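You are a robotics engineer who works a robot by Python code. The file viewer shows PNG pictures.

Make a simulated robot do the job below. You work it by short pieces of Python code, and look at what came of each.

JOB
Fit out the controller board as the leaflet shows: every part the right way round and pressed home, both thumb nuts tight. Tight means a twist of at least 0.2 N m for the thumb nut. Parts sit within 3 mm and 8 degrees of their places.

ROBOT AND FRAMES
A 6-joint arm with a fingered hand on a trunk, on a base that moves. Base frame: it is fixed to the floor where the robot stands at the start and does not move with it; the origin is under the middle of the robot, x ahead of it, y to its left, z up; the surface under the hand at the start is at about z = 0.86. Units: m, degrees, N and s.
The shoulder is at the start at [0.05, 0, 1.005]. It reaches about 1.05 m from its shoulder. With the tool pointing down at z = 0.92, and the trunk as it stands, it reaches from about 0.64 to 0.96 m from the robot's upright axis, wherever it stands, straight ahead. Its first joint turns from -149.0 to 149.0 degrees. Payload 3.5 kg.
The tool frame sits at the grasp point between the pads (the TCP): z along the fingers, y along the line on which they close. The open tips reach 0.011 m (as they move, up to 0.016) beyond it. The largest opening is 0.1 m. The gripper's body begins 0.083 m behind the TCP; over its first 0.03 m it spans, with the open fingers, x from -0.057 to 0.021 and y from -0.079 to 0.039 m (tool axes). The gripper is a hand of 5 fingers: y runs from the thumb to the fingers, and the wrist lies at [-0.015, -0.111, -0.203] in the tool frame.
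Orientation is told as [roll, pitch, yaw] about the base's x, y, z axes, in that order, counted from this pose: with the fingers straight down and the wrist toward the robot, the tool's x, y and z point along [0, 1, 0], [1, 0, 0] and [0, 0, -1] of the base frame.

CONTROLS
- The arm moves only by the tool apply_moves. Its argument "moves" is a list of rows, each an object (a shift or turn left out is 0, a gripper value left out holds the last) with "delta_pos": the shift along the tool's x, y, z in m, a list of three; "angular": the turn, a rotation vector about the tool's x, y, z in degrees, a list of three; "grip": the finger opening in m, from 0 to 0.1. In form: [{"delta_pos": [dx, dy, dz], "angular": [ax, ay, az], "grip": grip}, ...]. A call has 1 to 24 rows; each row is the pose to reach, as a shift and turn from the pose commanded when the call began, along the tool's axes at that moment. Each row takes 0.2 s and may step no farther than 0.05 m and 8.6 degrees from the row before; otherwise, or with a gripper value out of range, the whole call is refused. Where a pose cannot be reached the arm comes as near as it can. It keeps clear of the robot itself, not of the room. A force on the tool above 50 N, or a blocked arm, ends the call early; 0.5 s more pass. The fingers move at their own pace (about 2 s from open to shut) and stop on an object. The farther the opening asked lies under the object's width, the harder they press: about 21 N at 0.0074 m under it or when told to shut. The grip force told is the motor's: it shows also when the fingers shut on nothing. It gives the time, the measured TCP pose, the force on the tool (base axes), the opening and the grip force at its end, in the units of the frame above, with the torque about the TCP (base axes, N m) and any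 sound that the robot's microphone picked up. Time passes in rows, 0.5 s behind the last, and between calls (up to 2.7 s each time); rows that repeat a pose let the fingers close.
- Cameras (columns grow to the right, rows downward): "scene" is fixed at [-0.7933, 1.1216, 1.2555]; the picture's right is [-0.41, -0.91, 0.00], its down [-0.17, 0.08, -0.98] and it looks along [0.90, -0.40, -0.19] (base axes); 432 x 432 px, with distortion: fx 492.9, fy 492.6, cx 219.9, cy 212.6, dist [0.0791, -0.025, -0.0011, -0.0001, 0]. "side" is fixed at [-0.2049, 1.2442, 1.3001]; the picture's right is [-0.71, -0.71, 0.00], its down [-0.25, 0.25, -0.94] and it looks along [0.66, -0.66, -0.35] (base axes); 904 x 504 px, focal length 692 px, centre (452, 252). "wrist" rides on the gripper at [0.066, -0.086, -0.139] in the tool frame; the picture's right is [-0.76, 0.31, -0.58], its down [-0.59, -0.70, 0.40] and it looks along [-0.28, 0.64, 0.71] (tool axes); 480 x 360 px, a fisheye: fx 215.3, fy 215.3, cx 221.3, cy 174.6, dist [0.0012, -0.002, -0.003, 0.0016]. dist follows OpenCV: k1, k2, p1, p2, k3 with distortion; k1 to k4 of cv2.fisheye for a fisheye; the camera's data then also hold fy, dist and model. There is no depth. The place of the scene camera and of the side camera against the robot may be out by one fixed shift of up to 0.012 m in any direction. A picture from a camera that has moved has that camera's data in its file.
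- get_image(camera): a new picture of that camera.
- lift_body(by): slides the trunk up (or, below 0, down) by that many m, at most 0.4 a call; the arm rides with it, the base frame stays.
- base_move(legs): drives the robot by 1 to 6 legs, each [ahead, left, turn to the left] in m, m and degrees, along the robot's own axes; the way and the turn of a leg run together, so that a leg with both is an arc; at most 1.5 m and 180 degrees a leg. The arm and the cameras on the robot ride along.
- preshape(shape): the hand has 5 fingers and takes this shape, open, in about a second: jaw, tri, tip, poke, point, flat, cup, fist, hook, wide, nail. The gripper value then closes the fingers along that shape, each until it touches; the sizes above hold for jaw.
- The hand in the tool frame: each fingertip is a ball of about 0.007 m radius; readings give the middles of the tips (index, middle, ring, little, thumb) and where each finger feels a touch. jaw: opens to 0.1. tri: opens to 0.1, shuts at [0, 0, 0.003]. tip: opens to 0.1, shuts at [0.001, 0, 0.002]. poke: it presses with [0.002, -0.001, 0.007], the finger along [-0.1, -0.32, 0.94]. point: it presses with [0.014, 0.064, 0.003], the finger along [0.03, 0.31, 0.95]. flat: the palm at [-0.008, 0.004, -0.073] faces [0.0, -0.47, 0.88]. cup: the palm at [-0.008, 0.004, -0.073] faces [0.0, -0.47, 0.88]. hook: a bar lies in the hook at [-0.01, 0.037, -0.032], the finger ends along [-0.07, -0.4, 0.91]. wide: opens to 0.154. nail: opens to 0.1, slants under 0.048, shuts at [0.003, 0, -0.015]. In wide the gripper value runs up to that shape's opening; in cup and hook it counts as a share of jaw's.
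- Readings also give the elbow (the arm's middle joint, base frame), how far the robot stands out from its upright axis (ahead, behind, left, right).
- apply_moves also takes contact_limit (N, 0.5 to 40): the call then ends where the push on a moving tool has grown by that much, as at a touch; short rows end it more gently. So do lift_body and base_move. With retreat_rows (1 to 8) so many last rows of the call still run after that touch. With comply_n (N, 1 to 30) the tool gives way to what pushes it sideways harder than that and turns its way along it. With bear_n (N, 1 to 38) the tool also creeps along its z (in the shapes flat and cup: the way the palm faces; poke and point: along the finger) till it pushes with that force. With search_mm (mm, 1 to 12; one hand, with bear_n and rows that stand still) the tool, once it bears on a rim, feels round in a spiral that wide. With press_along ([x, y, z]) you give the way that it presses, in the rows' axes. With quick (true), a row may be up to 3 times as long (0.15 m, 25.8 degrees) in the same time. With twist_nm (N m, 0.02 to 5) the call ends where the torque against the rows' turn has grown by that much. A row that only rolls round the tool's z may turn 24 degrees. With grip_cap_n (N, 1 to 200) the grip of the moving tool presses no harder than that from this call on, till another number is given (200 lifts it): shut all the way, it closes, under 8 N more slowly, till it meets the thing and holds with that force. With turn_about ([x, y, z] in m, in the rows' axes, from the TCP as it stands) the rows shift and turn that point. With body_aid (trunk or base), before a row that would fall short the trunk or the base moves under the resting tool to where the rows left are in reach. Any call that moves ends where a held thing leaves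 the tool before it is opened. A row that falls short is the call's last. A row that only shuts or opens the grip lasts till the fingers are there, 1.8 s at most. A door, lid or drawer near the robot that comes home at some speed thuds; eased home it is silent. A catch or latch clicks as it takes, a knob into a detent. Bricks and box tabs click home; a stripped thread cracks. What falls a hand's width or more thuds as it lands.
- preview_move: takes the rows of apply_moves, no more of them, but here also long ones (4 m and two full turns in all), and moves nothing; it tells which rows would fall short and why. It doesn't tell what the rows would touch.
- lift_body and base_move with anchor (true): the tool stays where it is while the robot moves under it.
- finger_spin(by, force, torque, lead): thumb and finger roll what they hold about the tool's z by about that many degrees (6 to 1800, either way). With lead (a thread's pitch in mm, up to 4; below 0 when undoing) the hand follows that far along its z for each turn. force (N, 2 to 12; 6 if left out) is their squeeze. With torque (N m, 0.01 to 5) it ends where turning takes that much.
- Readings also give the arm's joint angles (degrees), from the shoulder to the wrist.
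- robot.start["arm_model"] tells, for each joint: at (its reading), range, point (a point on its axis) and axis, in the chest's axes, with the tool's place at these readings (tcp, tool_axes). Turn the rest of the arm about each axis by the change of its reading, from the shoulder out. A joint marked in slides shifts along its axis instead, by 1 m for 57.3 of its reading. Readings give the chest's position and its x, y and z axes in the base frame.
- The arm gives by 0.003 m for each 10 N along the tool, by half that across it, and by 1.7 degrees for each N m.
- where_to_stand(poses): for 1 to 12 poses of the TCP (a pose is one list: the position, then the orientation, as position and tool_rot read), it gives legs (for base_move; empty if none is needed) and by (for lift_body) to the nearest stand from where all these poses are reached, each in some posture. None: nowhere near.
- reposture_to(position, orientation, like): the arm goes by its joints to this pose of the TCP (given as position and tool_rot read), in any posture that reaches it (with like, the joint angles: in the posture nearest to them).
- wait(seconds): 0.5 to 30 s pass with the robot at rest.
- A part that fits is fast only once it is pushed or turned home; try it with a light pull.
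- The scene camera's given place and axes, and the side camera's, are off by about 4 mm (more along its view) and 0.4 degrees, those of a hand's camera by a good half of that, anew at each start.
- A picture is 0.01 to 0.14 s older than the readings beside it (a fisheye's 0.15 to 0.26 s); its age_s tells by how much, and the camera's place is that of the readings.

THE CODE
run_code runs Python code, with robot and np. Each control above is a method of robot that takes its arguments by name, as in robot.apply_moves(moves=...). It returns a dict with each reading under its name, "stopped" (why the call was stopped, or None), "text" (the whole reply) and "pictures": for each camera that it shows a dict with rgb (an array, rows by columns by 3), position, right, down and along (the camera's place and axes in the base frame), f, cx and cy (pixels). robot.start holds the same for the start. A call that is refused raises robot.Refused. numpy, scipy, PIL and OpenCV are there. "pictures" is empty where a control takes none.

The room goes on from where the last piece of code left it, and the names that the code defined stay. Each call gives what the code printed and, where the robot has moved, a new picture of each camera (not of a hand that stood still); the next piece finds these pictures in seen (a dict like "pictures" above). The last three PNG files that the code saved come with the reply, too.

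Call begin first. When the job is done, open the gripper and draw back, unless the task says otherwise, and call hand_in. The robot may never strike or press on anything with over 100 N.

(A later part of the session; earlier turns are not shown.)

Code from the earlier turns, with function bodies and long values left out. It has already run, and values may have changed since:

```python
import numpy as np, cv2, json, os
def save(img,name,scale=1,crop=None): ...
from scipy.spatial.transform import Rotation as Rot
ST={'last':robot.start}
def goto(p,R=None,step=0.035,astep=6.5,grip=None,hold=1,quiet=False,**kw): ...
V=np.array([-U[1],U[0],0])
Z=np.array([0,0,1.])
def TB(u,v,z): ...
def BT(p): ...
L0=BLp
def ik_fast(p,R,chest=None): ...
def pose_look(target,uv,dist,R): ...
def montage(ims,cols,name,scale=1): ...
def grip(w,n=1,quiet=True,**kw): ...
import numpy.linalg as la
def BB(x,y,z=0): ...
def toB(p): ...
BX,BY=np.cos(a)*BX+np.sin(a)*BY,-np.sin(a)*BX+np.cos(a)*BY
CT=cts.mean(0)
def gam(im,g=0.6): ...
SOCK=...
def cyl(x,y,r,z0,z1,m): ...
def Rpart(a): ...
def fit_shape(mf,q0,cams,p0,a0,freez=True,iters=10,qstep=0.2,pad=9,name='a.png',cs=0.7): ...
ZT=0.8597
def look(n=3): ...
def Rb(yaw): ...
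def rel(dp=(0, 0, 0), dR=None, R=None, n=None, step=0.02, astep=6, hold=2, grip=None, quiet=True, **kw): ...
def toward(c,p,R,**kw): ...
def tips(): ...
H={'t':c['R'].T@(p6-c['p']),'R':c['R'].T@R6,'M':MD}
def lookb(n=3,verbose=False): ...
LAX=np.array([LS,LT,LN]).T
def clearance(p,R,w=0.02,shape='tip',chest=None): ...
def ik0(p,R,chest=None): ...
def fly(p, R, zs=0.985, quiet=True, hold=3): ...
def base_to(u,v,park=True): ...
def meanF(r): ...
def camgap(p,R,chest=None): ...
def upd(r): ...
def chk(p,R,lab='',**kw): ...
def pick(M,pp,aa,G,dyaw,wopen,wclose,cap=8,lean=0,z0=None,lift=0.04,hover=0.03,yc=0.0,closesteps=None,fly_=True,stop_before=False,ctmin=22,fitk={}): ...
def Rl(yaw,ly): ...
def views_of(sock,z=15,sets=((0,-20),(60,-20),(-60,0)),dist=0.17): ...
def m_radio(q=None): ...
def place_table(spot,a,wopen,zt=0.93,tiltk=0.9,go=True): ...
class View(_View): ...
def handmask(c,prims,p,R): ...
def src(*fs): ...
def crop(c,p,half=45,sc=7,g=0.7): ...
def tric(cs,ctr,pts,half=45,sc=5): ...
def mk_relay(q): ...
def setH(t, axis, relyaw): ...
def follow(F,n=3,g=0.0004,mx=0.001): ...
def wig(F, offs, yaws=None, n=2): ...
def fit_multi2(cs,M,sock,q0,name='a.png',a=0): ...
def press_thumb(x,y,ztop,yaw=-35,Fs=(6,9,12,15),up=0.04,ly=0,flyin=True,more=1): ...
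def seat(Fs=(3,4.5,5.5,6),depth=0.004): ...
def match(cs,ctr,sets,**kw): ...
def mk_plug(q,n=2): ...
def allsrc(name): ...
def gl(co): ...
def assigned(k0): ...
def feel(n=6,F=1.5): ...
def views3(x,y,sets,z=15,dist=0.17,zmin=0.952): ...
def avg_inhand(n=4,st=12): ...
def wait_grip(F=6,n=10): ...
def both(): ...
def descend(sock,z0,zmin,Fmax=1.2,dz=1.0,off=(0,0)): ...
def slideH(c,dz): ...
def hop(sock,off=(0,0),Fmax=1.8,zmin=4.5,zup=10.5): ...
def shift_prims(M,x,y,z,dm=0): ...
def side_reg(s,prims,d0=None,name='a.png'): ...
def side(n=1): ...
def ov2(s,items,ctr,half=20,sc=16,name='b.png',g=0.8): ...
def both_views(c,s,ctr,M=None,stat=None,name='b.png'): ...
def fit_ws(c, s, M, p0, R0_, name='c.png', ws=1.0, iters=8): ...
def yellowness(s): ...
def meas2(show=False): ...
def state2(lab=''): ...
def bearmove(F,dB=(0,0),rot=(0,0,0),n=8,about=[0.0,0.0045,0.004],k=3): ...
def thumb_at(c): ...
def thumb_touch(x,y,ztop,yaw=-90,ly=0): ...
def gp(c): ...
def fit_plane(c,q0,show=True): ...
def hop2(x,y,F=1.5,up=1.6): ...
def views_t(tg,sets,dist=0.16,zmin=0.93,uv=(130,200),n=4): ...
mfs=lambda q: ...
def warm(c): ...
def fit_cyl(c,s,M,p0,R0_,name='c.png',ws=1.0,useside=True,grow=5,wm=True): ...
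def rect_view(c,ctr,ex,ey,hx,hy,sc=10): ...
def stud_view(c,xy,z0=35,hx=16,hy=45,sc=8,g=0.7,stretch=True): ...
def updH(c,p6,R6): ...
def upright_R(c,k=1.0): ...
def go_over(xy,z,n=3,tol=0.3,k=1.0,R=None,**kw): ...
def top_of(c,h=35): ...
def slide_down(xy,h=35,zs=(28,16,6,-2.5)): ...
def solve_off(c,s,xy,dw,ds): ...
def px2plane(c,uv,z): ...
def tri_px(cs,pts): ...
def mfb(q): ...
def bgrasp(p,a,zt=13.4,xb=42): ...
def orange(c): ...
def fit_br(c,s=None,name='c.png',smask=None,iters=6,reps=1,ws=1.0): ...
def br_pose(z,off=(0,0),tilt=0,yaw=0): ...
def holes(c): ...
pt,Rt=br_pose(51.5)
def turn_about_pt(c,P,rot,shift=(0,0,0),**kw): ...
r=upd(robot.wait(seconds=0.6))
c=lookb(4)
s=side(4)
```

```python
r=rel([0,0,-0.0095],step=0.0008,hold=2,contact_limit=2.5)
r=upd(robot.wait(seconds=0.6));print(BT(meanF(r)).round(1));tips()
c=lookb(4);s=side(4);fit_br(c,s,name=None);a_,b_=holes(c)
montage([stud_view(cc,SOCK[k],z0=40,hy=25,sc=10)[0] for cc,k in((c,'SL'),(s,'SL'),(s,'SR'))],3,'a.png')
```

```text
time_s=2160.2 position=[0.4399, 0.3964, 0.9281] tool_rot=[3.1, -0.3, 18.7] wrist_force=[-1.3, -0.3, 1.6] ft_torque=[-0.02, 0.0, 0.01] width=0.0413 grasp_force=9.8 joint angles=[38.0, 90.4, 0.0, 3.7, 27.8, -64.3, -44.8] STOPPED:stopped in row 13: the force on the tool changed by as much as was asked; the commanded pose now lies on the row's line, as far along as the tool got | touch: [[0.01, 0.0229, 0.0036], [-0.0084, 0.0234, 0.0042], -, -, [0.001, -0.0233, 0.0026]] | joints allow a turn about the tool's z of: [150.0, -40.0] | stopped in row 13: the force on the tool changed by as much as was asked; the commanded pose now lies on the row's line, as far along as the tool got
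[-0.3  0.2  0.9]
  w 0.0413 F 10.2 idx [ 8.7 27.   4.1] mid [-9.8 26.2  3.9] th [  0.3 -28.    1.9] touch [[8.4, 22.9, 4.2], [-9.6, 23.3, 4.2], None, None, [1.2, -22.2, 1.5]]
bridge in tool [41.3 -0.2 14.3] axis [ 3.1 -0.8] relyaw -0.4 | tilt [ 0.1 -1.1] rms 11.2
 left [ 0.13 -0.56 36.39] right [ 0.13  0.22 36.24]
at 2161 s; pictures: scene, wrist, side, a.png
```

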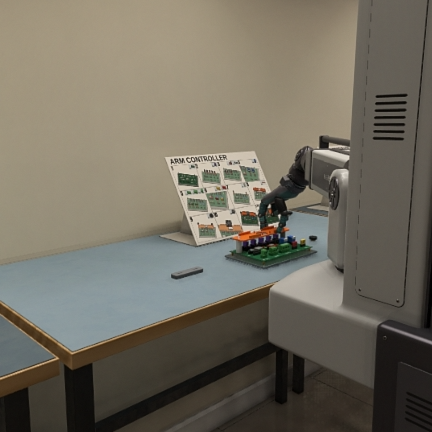

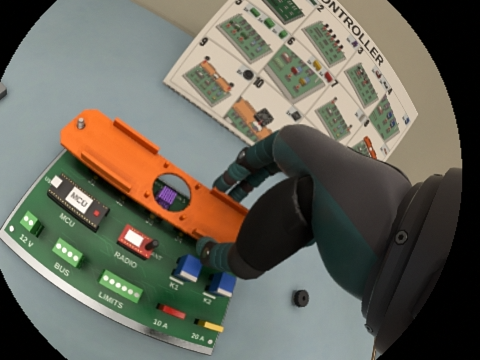

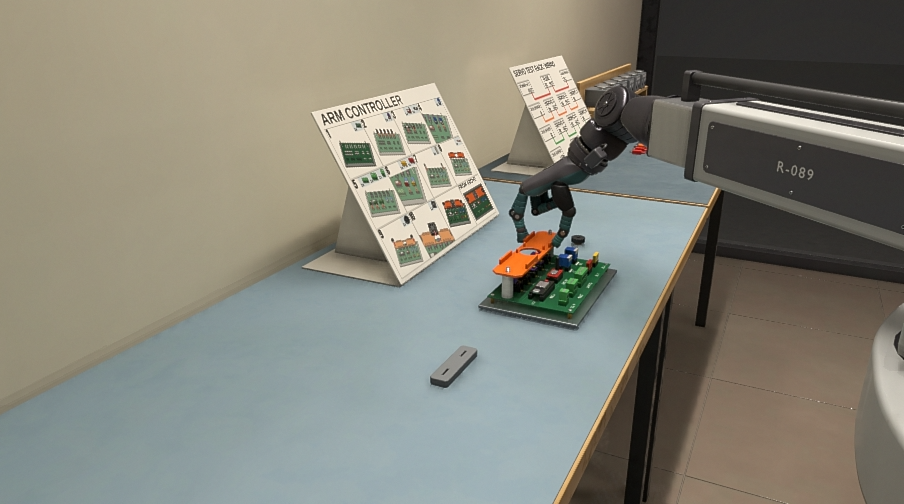

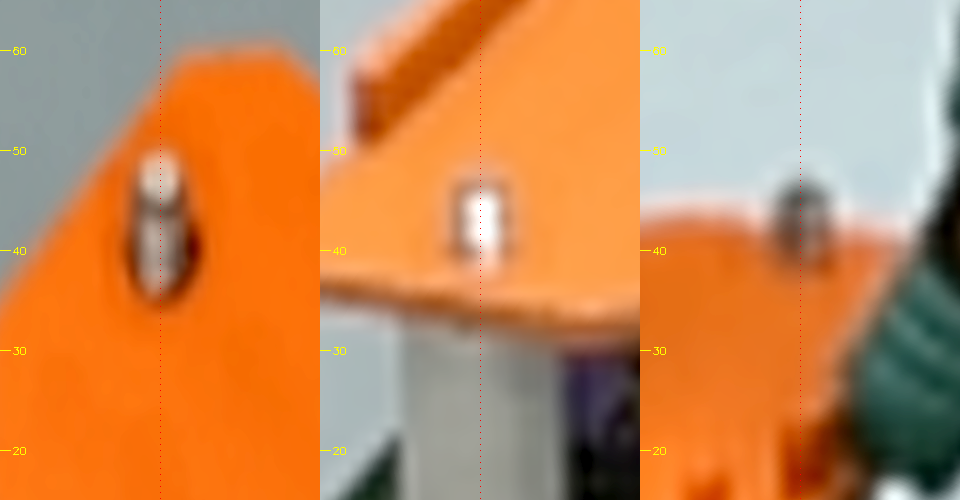

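```python
r=bearmove(3,n=8,about=[0,0,0]);print(BT(meanF(r)).round(1))
c=lookb(4);s=side(4);fit_br(c,s,name=None);holes(c)
rel([0,0,0.001],hold=1)
grip(0.062,3);upd(robot.wait(seconds=1.2));tips()
assert ST['last']['width']>0.056
r=rel([0,0,0.018],step=0.003,hold=1,contact_limit=3)
if not r['stopped']: rel([0,0,0.03],hold=3)
c=lookb(4);s=side(6);updH(c,BB(0.1,38,36),Rpart(0));fit_br(c,s);holes(c)
montage([stud_view(cc,SOCK[k],z0=35,hy=25,sc=10)[0] for cc,k in((c,'SL'),(s,'SL'),(s,'SR'))],3,'a.png')
```

```text
[0.3 0.4 1.9]
bridge in tool [41.1 -0.3 13.5] axis [ 3.1 -0.7] relyaw -0.3 | tilt [ 0.1 -1. ] rms 11.1
 left [ 0.21 -0.77 36.27] right [ 0.2  -0.14 36.02]
  w 0.0608 F 0.2 idx [ 8.2 38.2  4.6] mid [-8.9 38.6  4.3] th [ -0.1 -39.2   2.5] touch None
bridge in tool [38.5 -0.1 61.3] axis [ 3.3 -0.1] relyaw -0.3 | tilt [-0.  -0.4] rms 10.1
 left [ 0.12 -0.7  36.28] right [ 0.12 -0.35 36.36]
at 2169 s; pictures: scene, wrist, side, c.png, a.png
```

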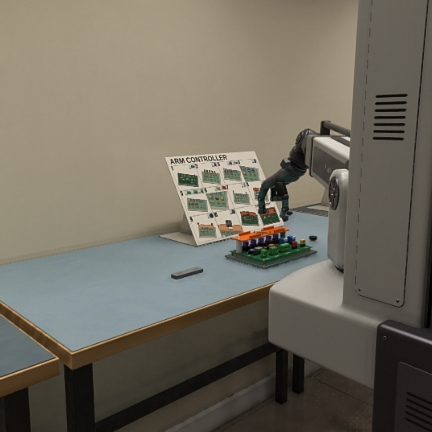

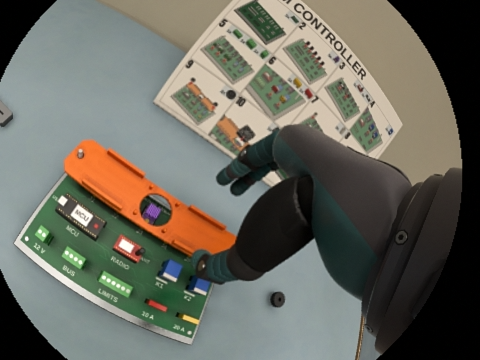

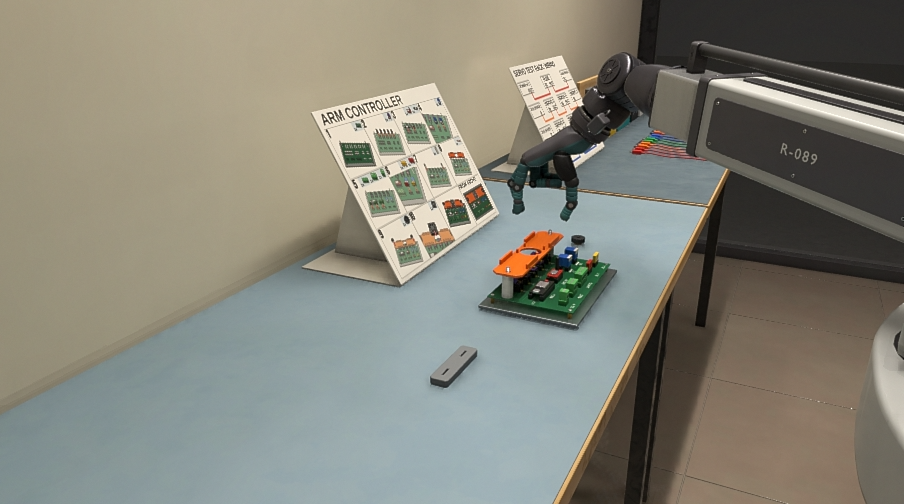

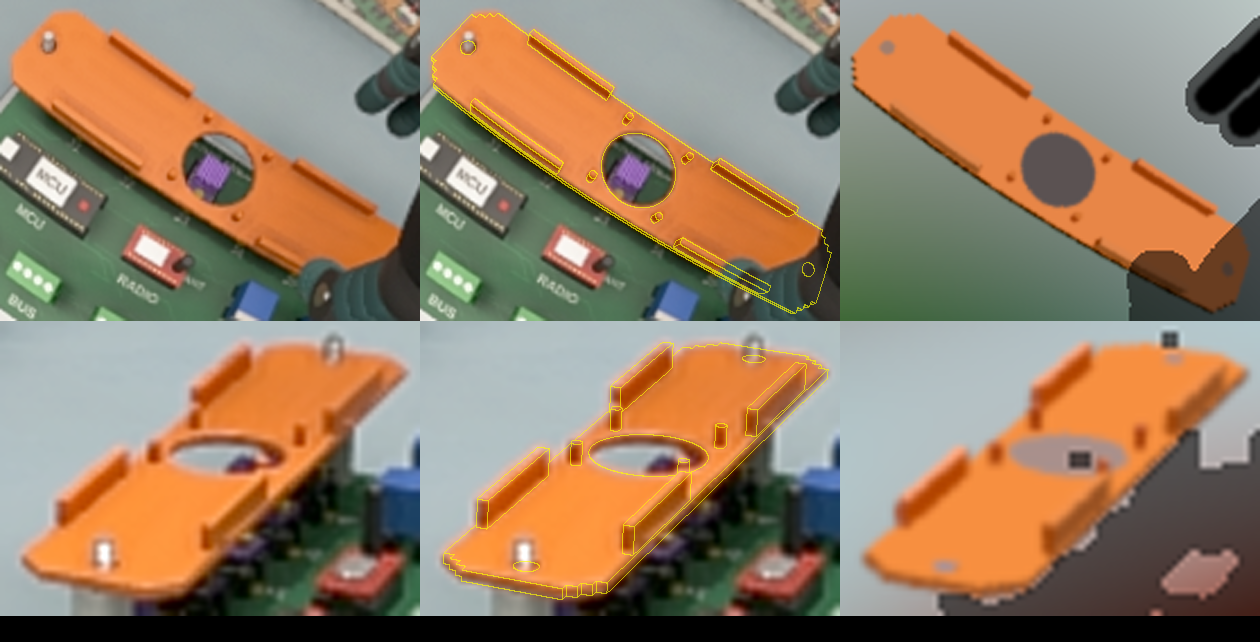

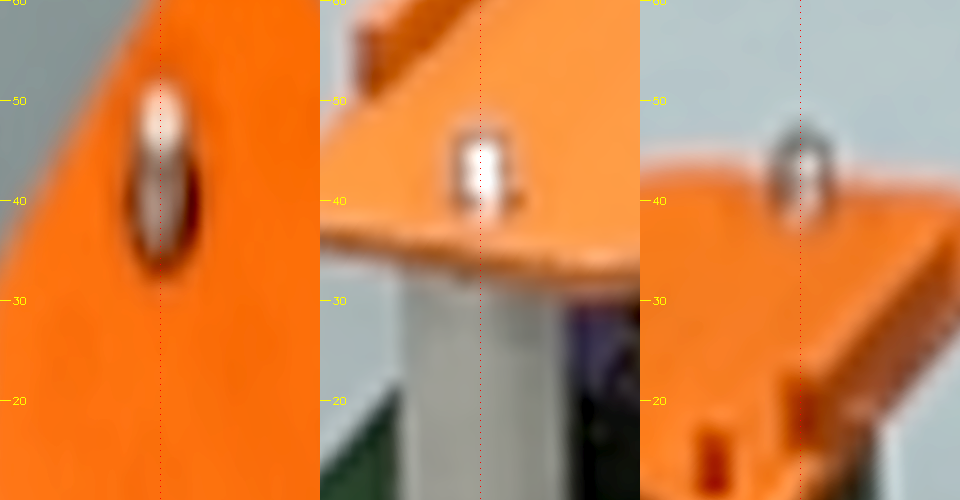

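```python
upd(robot.preshape(shape='tip'))
for x,yw in ((79,0),(-79,-25)):
    R=Rl(yw,0);chk(BB(x,36,50),R)
sn=press_thumb(80,34,39.4,yaw=0,Fs=(6,10,13))
sn=press_thumb(-80,34,39.4,yaw=-30,Fs=(6,10,13))
c=lookb(4);s=side(6);updH(c,BB(0.1,38,36),Rpart(0));fit_br(c,s);holes(c)
montage([stud_view(cc,SOCK[k],z0=35,hy=25,sc=10)[0] for cc,k in((c,'SL'),(s,'SL'),(s,'SR'))],3,'a.png')
```

```text
tcp [0.541 0.199 0.93 ] yaw 0 q [ 40.  91.   0.   4.  26. -64. -48.] margin 45 {'leaf': 0.165, 'wall': 0.371, 'stud': 0.0112} camgap 0.103
 tcp [0.54  0.357 0.93 ] yaw -25 q [ 20.  91.   0.  -2.  -3. -54.   5.] margin -16 {'leaf': 0.172, 'wall': 0.371, 'stud': 0.009} camgap 0.11
  w 0.0 F 7.9 idx [3.3 4.  1.3] mid [ -9.1 -12.5 -36.9] th [ 0.4 -6.8  3.4] touch None
time_s=2184.9 position=[0.4534, 0.3613, 0.9321] tool_rot=[0.0, 0.2, 18.8] wrist_force=[1.4, 0.5, 0.0] ft_torque=[0.01, 0.01, 0.01] width=0.0 grasp_force=7.9 joint angles=[39.8, 91.1, 0.0, 4.9, 26.0, -64.3, -47.2] STOPPED:stopped in row 3: the force on the tool changed by as much as was asked; the commanded pose now lies on the row's line, as far along as the tool got | joints allow a turn about the tool's z of: [160.0, -90.0] | stopped in row 3: the force on the tool changed by as much as was asked; the commanded pose now lies on the row's line, as far along as the tool got
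touch at [80.1 33.8 40.3]
6 [80.1 33.6 40.1] [-0.3  0.1  5.4]
10 [79.7 33.7 39.9] [-0.9 -0.7  9.2]
13 [79.7 33.5 39.6] [-1.7  0.4 12.8]
  w 0.0 F 8.5 idx [3.3 4.  1.3] mid [ -8.9 -13.6 -42.3] th [-0.2 -5.7  2.3] touch [None, None, None, None, [3.0, -5.0, 9.3]]
Traceback (most recent call last):
  File "code270", line 5, in <module>
    sn=press_thumb(-80,34,39.4,yaw=-30,Fs=(6,10,13))
  File "code129", line 4, in press_thumb
    if flyin: fly(tp(ztop+35),R,zs=0.975)
              ~~~^^^^^^^^^^^^^^^^^^^^^^^^
  File "code44", line 55, in fly
    if ok[:3].min()<0.008 or ok[3:].min()<-0.002: raise RuntimeError('path not clear %s'%ok)
                                                  ^^^^^^^^^^^^^^^^^^^^^^^^^^^^^^^^^^^^^^^^^^
RuntimeError: path not clear [ 0.183   0.367   0.0365 -0.0251  0.2419  0.0462  0.0306]
at 2195 s; pictures: scene, wrist, side
```

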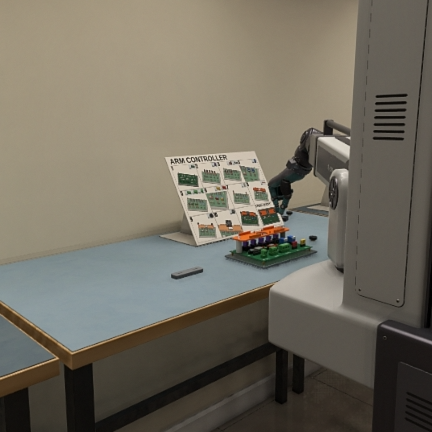

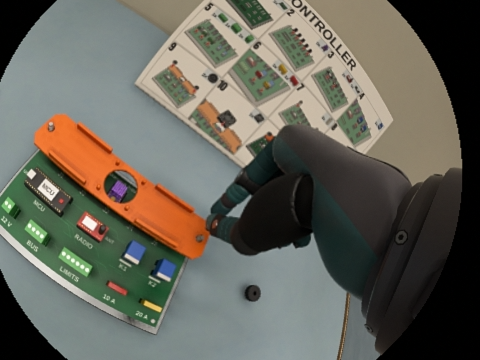

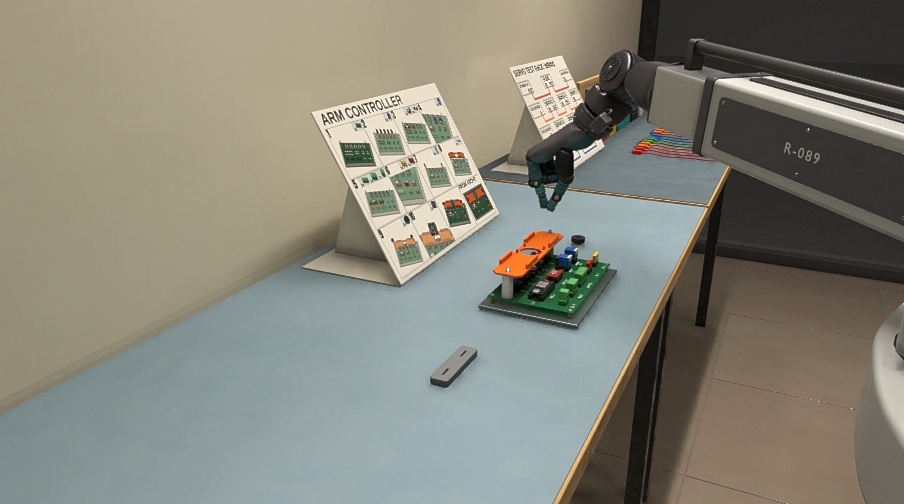

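```python
goto(TB(0.625,0.30,1.0),Rb(0),quiet=True)
base_to(-0.139,0.0)
sn=press_thumb(-80,34,39.6,yaw=0,Fs=(6,10,13))
c=lookb(4,verbose=True);s=side(6);updH(c,BB(0.1,38,36),Rpart(0));fit_br(c,s);holes(c)
montage([stud_view(cc,SOCK[k],z0=35,hy=25,sc=10)[0] for cc,k in((c,'SL'),(s,'SL'),(s,'SR'))],3,'a.png')
```

```text
base (array([-0.144 ,  0.0065]), 16.8) tcp [0.5233 0.0003 1.0203]
  w 0.0 F 7.9 idx [3.3 4.  1.3] mid [ -8.9 -13.6 -42.3] th [ 0.3 -6.6  4.3] touch None
time_s=2219.0 position=[0.4013, 0.5129, 0.933] tool_rot=[0.3, 0.4, 18.9] wrist_force=[0.0, 0.2, 2.3] ft_torque=[0.01, -0.01, 0.03] width=0.0 grasp_force=8.2 joint angles=[-34.1, 91.0, 0.0, 8.4, -21.2, -60.5, 37.7] STOPPED:stopped in row 5: the force on the tool changed by as much as was asked; the commanded pose now lies on the row's line, as far along as the tool got | joints allow a turn about the tool's z of: [90.0, -150.0] | stopped in row 5: the force on the tool changed by as much as was asked; the commanded pose now lies on the row's line, as far along as the tool got
touch at [-80.1  33.9  39.3]
6 [-79.6  33.7  38.9] [-0.1 -0.2  5.3]
10 [-79.5  33.8  38.8] [-0.6 -0.3  9.5]
13 [-79.6  33.8  38.6] [-1.3 -0.  12.4]
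  w 0.0 F 8.2 idx [2.2 4.  1.1] mid [ -9.4 -15.5 -46.3] th [ 0.1 -6.2  2.3] touch [None, None, None, None, [2.9, -5.4, 7.6]]
refine n 12 shift [-0.51 -0.08  0.98] [-0.03  0.01  0.01] med err 0.12 out []
bridge in tool [-78.3  -0.3  58. ] axis [ 0.2 -0.3] relyaw -0.1 | tilt [0.  0.1] rms 9.0
 left [-0.12 -0.34 36.17] right [-0.12  0.55 36.16]
at 2230 s; pictures: scene, wrist, side, c.png, a.png
```

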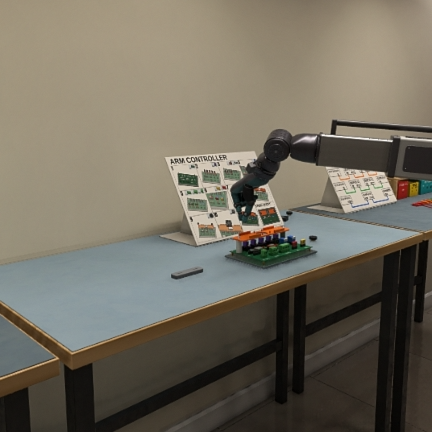

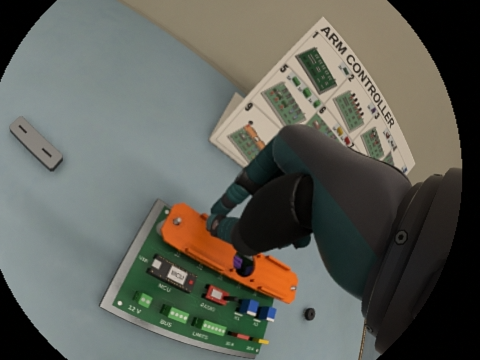

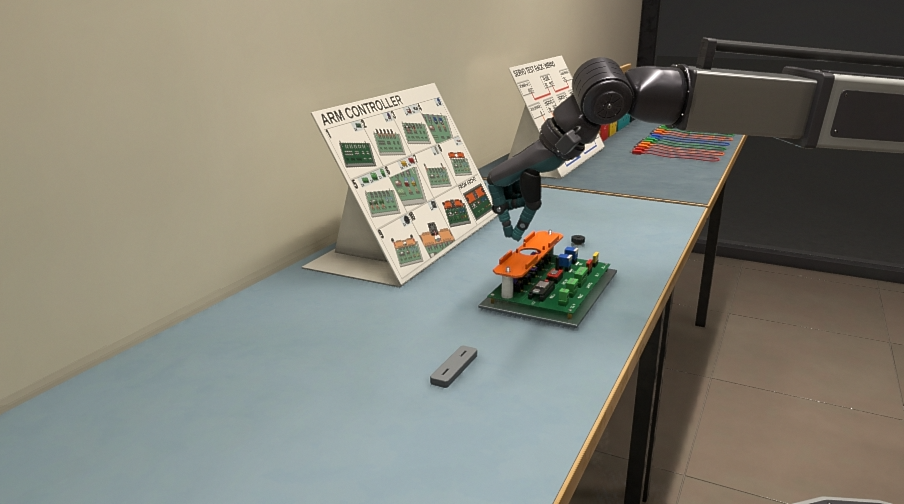

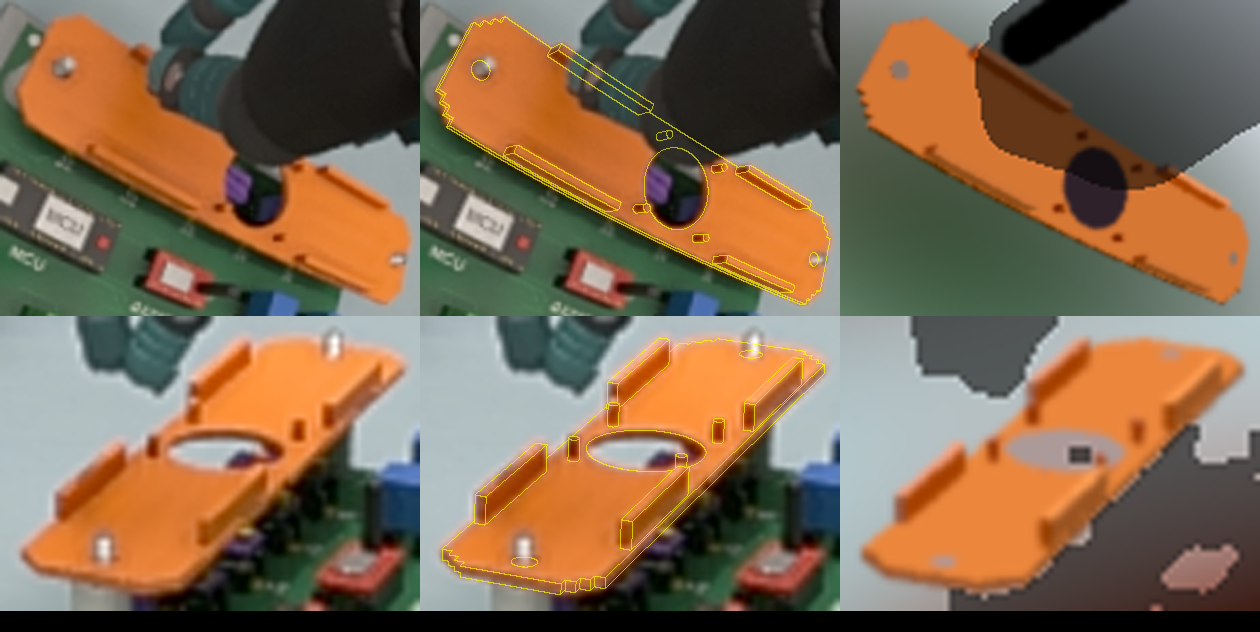

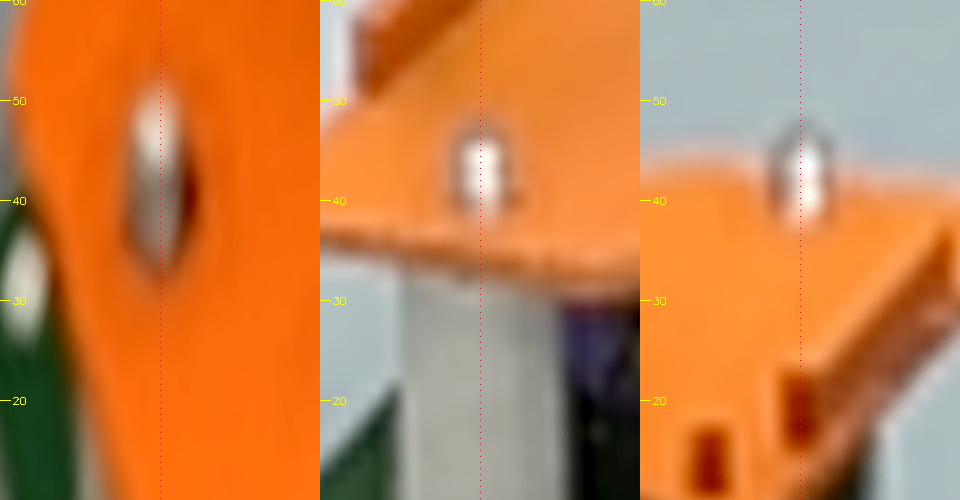

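```python
print(LAX.round(2),BT(L0))
tg=TB(0.5317,0.0477,ZT+0.008)
cs=views_t(tg,((40,-15),(-60,0)),dist=0.15,zmin=0.925)
R=Rl(20,0);p=pose_look(tg,(200,205),0.2,R);print(BT(p));fly(p,R,zs=0.975);cs.append(look(4))
s=side(8)
mfn=lambda q:[cyl(0,0,q[0],q[1],q[2],0),cyl(0,0,q[3],0,q[1],2),cyl(0,0,q[4],q[2]-0.5,q[2]+0.02,1)]
qn,pN,_=fit_shape(mfn,[12.5,5,14,8,3.6],cs+[s],TB(0.5317,0.0477,ZT),0,freez=False,name='b.png',pad=5)
c=cs[-1]
im=rect_view(c,L0+0.205*LAX[0]+0.06*LAX[1] if abs(LAX[0]@V)>0.9 else L0,LAX[0],LAX[1],205,62,3);save(gam(im,0.9),'a.png')
montage([crop(s,pN+0.007*Z,14,20,0.55)],1,'c.png')
```

```text
[[ 0.29  0.48 -0.83]
 [-0.96  0.14 -0.25]
 [ 0.    0.87  0.5 ]] [0.7255 0.374  0.863 ]
[0.5214 0.0335 0.8942]
q [12.55  5.21 13.49  7.33  3.59] p [0.4879 0.2154 0.8597] [0.5312 0.0477 0.8597] a 5.4 rms 6.43 cam [[0.28, -0.21, -0.09], [0.06, 0.97, -0.58], [0.11, -0.61, 0.38], [-0.46, -0.14, 0.21]]
at 2250 s; pictures: scene, wrist, side, b.png, a.png, c.png
```

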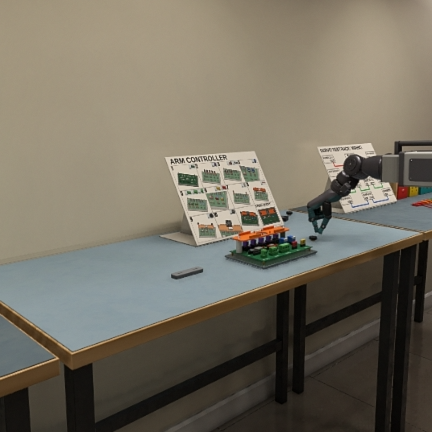

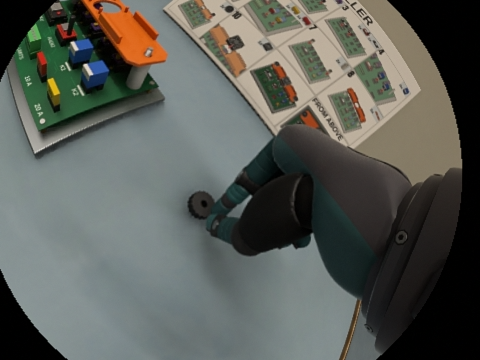

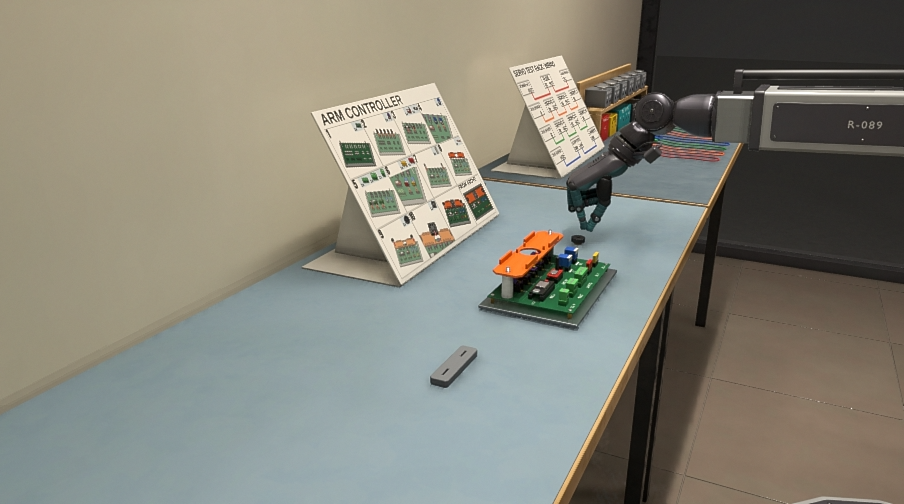

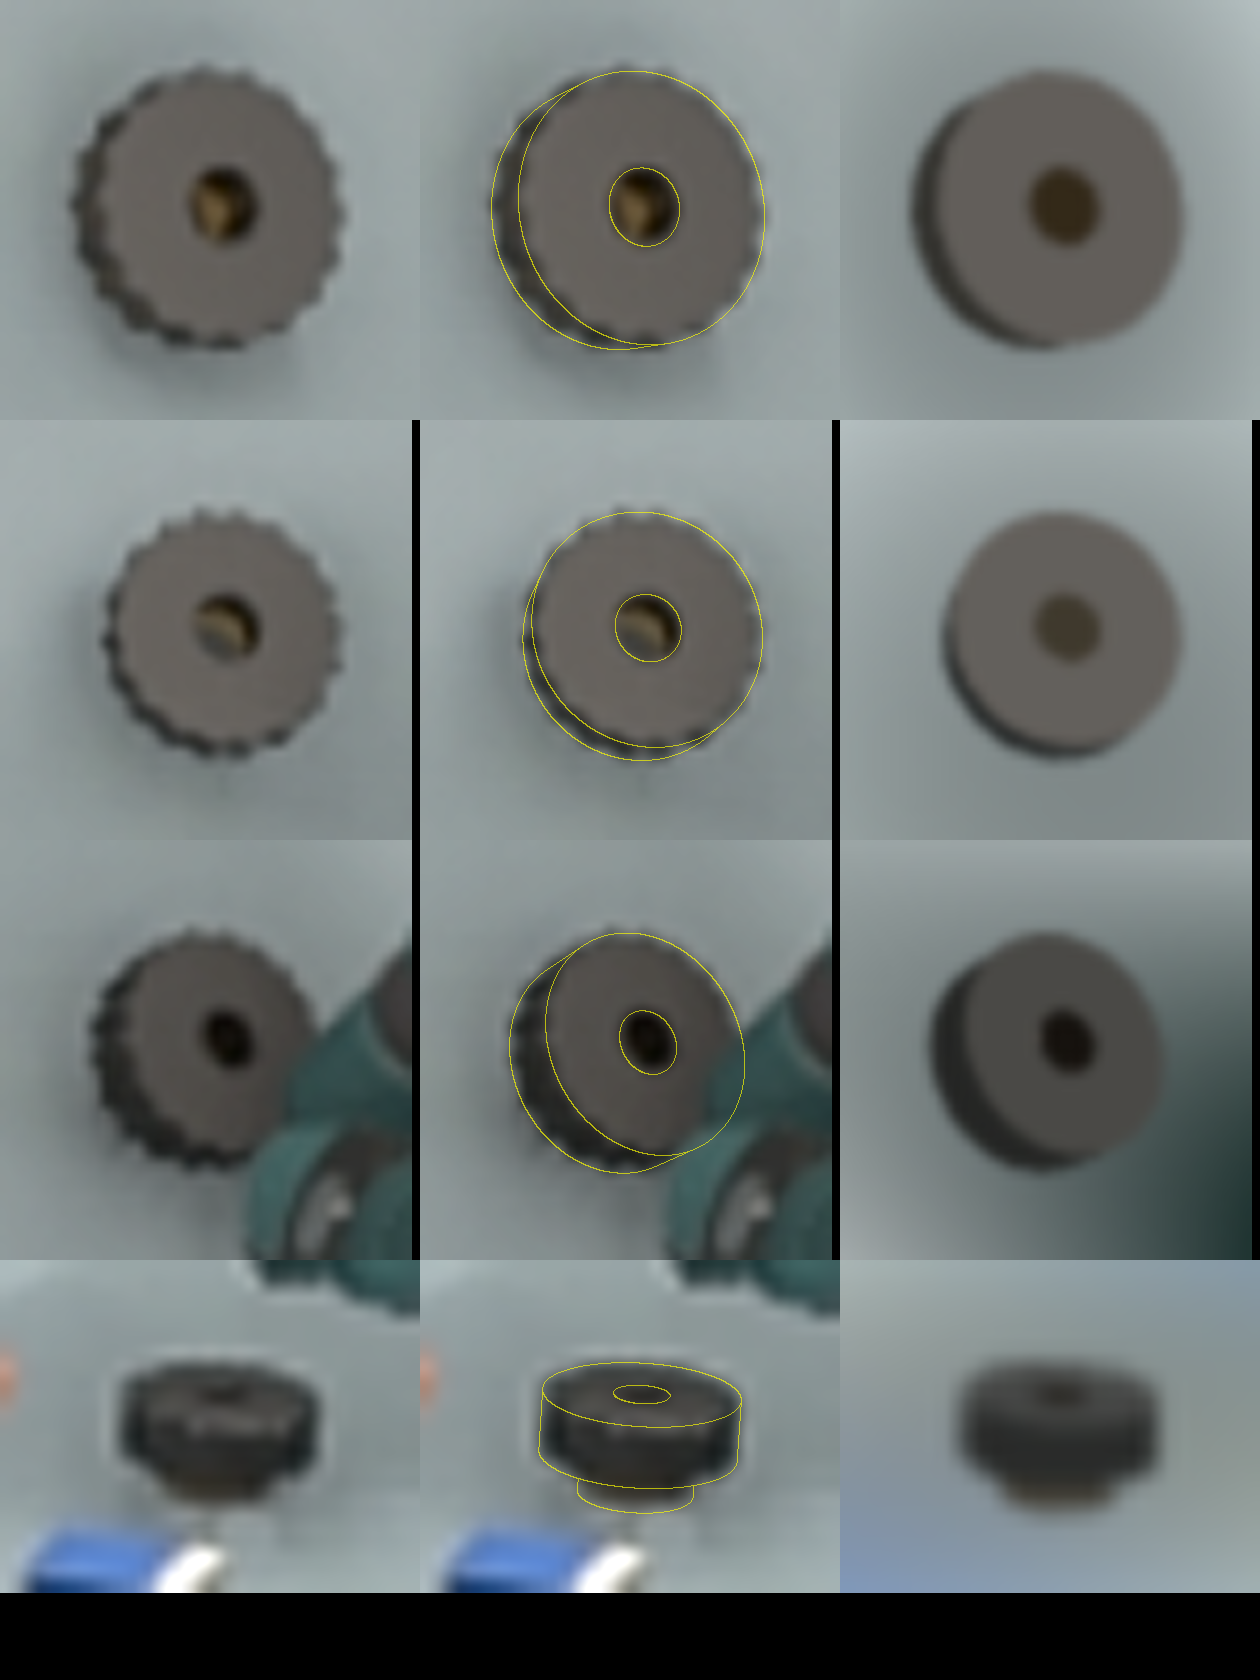

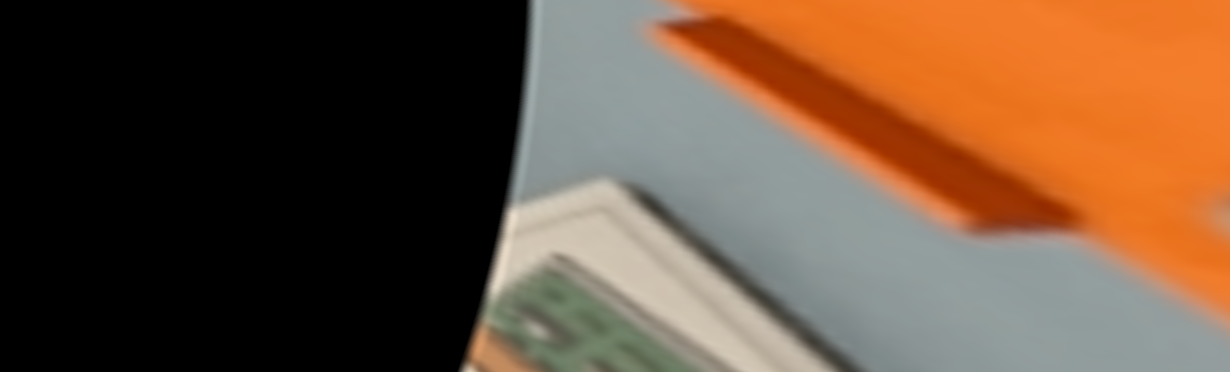

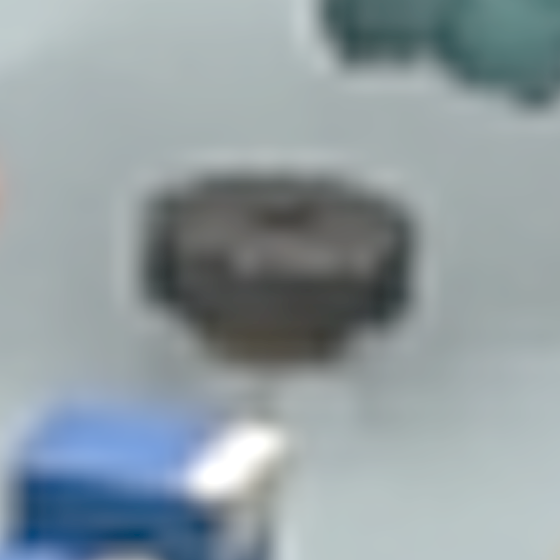

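```python
LX,LY,LN=LAX[:,0],LAX[:,1],LAX[:,2]
print(BT(LX).round(2),BT(LY).round(2),BT(LN).round(2))
ims=[]
for lx in (0.055,0.155,0.26):
    tgt=L0+lx*LX+0.05*LY
    best=None
    for yw in (20,35,50):
        for ly in (0,-15):
            for uv in((120,120),(150,100),(170,130),(130,170)):
                R=Rl(yw,ly)
                for dist in (0.13,0.15,0.17,0.19,0.21):
                    p=pose_look(tgt,uv,dist,R);cl=clearance(p,R,w=0.0)
                    if p[2]>0.955 and cl['leaf']>0.015 and cl['stud']>0.02 and ik0(p,R)[1]>3 and camgap(p,R)[0]>0.08 and 0.49<ik_fast(p,R)[0]<0.8:
                        d=tgt-(p+R@CT);sc=abs(d@LN)/la.norm(d)**2
                        if best is None or sc>best[0]: best=(sc,p,R,yw,ly,uv,dist)
                        break
    print(best[0],best[3:],BT(best[1]))
    fly(best[1],best[2],zs=0.975);c=look(6);ims.append(gam(rect_view(c,tgt,LX,LY,55,45,6),0.9))
montage(ims,2,'a.png')
```

```text
[-0.04 -1.    0.  ] [ 0.5  -0.02  0.87] [-0.87  0.03  0.5 ]
Traceback (most recent call last):
  File "code273", line 17, in <module>
    print(best[0],best[3:],BT(best[1]))
          ~~~~^^^
TypeError: 'NoneType' object is not subscriptable
at 2250 s; pictures: none, as the robot has not moved
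```

```python
ims=[]
for lx in (0.055,0.155,0.26):
    tgt=L0+lx*LX+0.05*LY
    best=None
    for yw in (20,35,50,65):
        for ly in (0,-15,15):
            for uv in((120,120),(150,100),(170,130),(200,90),(240,70),(280,60)):
                R=Rl(yw,ly)
                for dist in (0.13,0.15,0.17,0.19,0.21,0.24,0.27):
                    p=pose_look(tgt,uv,dist,R)
                    if p[2]<0.955 or not 0.49<ik_fast(p,R)[0]<0.8: continue
                    cl=clearance(p,R,w=0.0)
                    if cl['leaf']>0.02 and cl['stud']>0.025 and camgap(p,R)[0]>0.08 and ik_fast(p,R)[1]<108:
                        d=tgt-(p+R@CT);sc=abs(d@LN)/la.norm(d)**2
                        if best is None or sc>best[0]: best=(sc,p,R,yw,ly,uv,dist)
                        break
    if best is None: print('none');continue
    print(best[0],best[3:],BT(best[1]));chk(best[1],best[2])
    try: fly(best[1],best[2],zs=0.975)
    except RuntimeError as e: print(e);continue
    c=look(6);ims.append(gam(rect_view(c,tgt,LX,LY,55,45,6),0.9))
montage(ims,2,'a.png')
```

```text
3.988781318313063 (20, -15, (170, 130), 0.24) [0.6965 0.2341 0.9633]
 tcp [0.697 0.234 0.963] yaw 20 q [-20.  93.   0.  13. -13. -56.  -3.] margin 45 {'leaf': 0.047, 'wall': 0.212, 'stud': 0.1263} camgap 0.11
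3.988781318313063 (20, -15, (170, 130), 0.24) [0.693  0.1341 0.9633]
 tcp [0.693 0.134 0.963] yaw 20 q [-12.  93.   0.  12.  -8. -54. -12.] margin 45 {'leaf': 0.047, 'wall': 0.216, 'stud': 0.125} camgap 0.11
3.988781318313063 (20, -15, (170, 130), 0.24) [0.6892 0.0292 0.9633]
 tcp [0.689 0.029 0.963] yaw 20 q [ -4.  93.   0.  11.  -1. -54. -23.] margin 45 {'leaf': 0.047, 'wall': 0.219, 'stud': 0.1482} camgap 0.11
at 2264 s; pictures: scene, wrist, side, a.png
```

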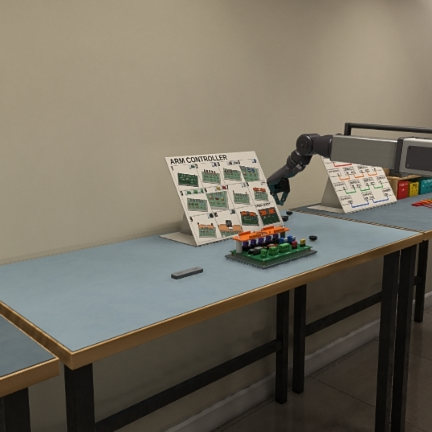

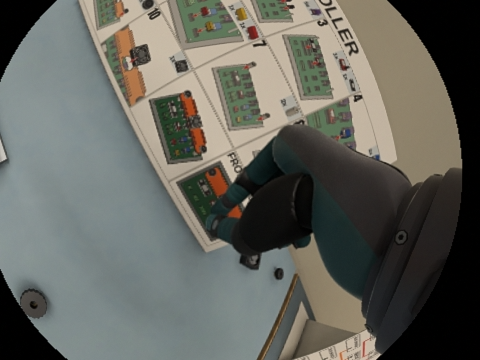

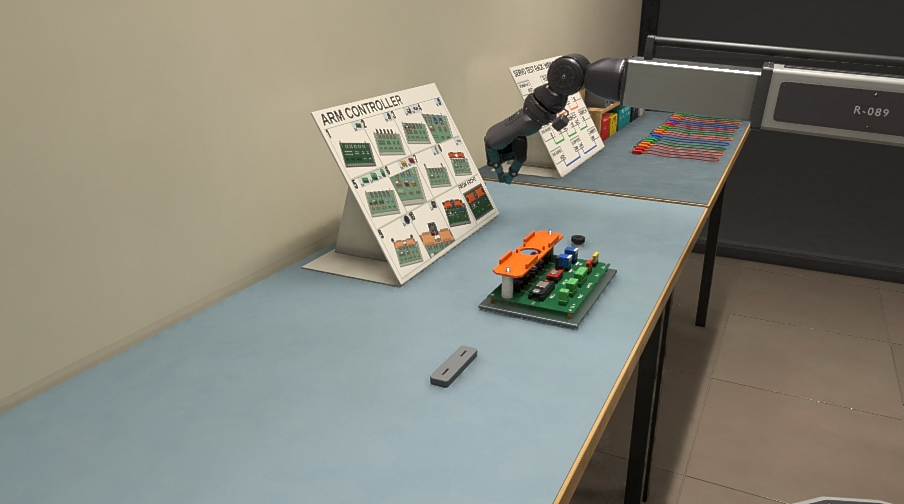

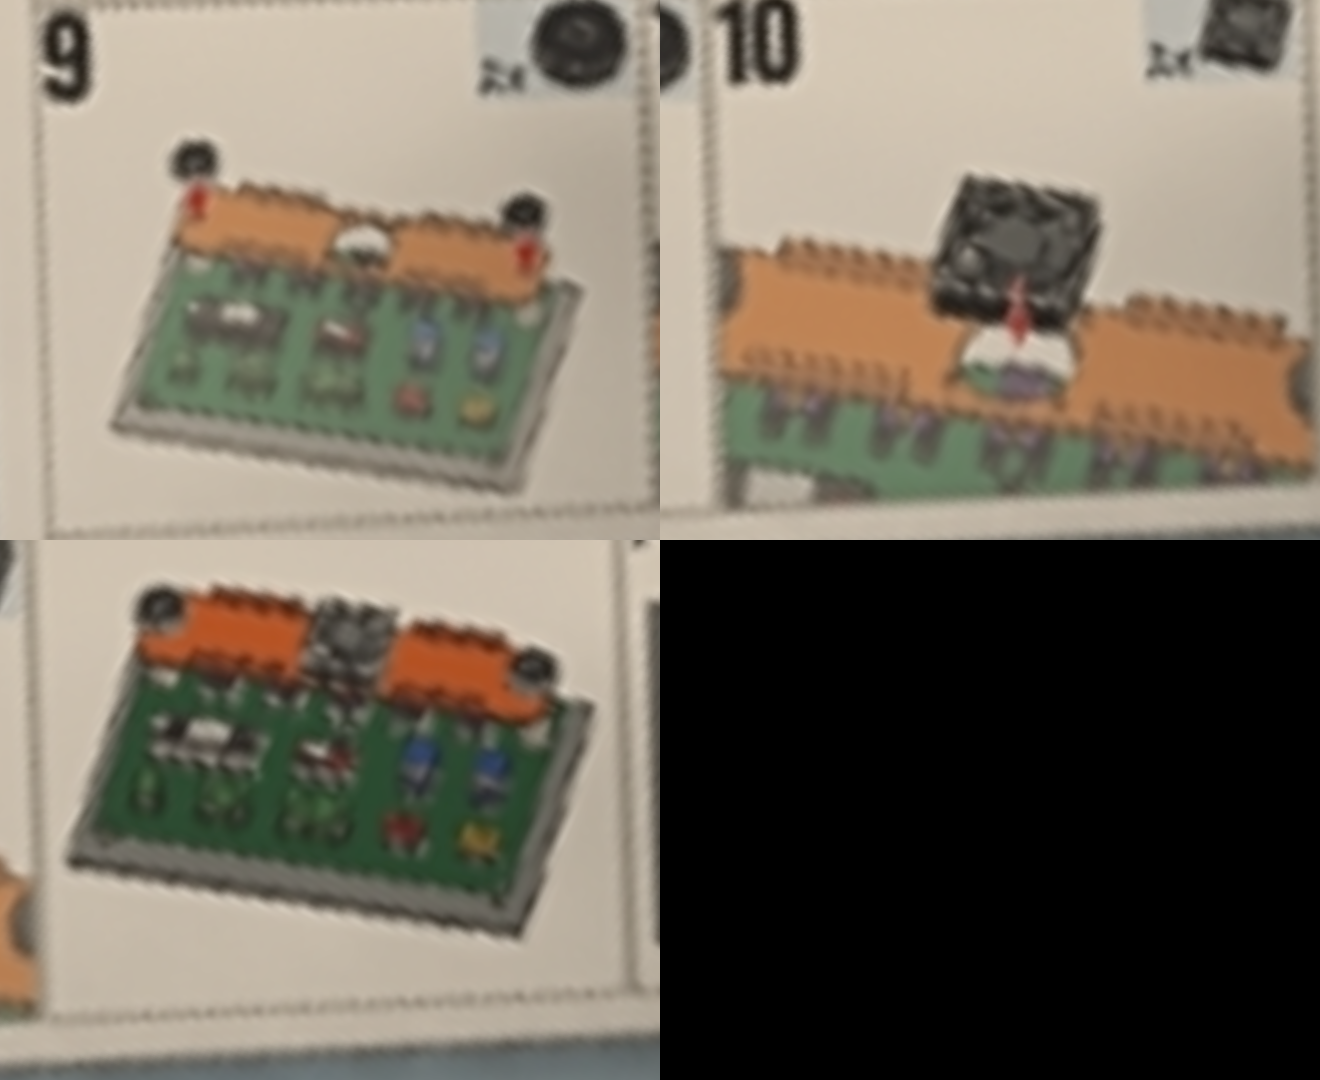

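```python
MN=mfn([12.55,5.2,13.5,7.3,3.6]);pN=np.r_[pN[:2],ZT]
grip(0.04,2,grip_cap_n=8)
goto(TB(0.60,0.03,0.975),Rb(20),quiet=True)
pp,aa=pick(MN,pN,0,(0,0,11.2),20,0.038,0.017,hover=0.03,stop_before=True,ctmin=15,fitk={'round':True})
c=look(4);s=side(4);print((c['p'][2]-ZT)*1000,(c['R'].T@(pp-c['p'])*1000).round(1))
montage([crop(c,pp+0.01*Z,45,6),crop(s,pp+0.015*Z,30,9)],2,'b.png');tips()
```

```text
hover 0 [0.5313 0.048  0.8597] 0.0 contrast 100
 hover 1 [0.5327 0.0487 0.8597] 0.0 contrast 97
 hover 2 [0.5315 0.0473 0.8597] 0.0 contrast 76
  err [0.5 1.1 0.9] -0.1
 hover 3 [0.5325 0.0476 0.8597] 0.0 contrast 72
  err [ 0.5 -0.8 -1.5] -0.1
15.541397572601534 [ 0.1 -0.2 15.5]
  w 0.0395 F 0.1 idx [ 0.4 26.3  3.7] mid [ -9.  -10.2 -31.7] th [ -0.7 -27.5   3.7] touch None
at 2275 s; pictures: scene, wrist, side, a.png, b.png
```

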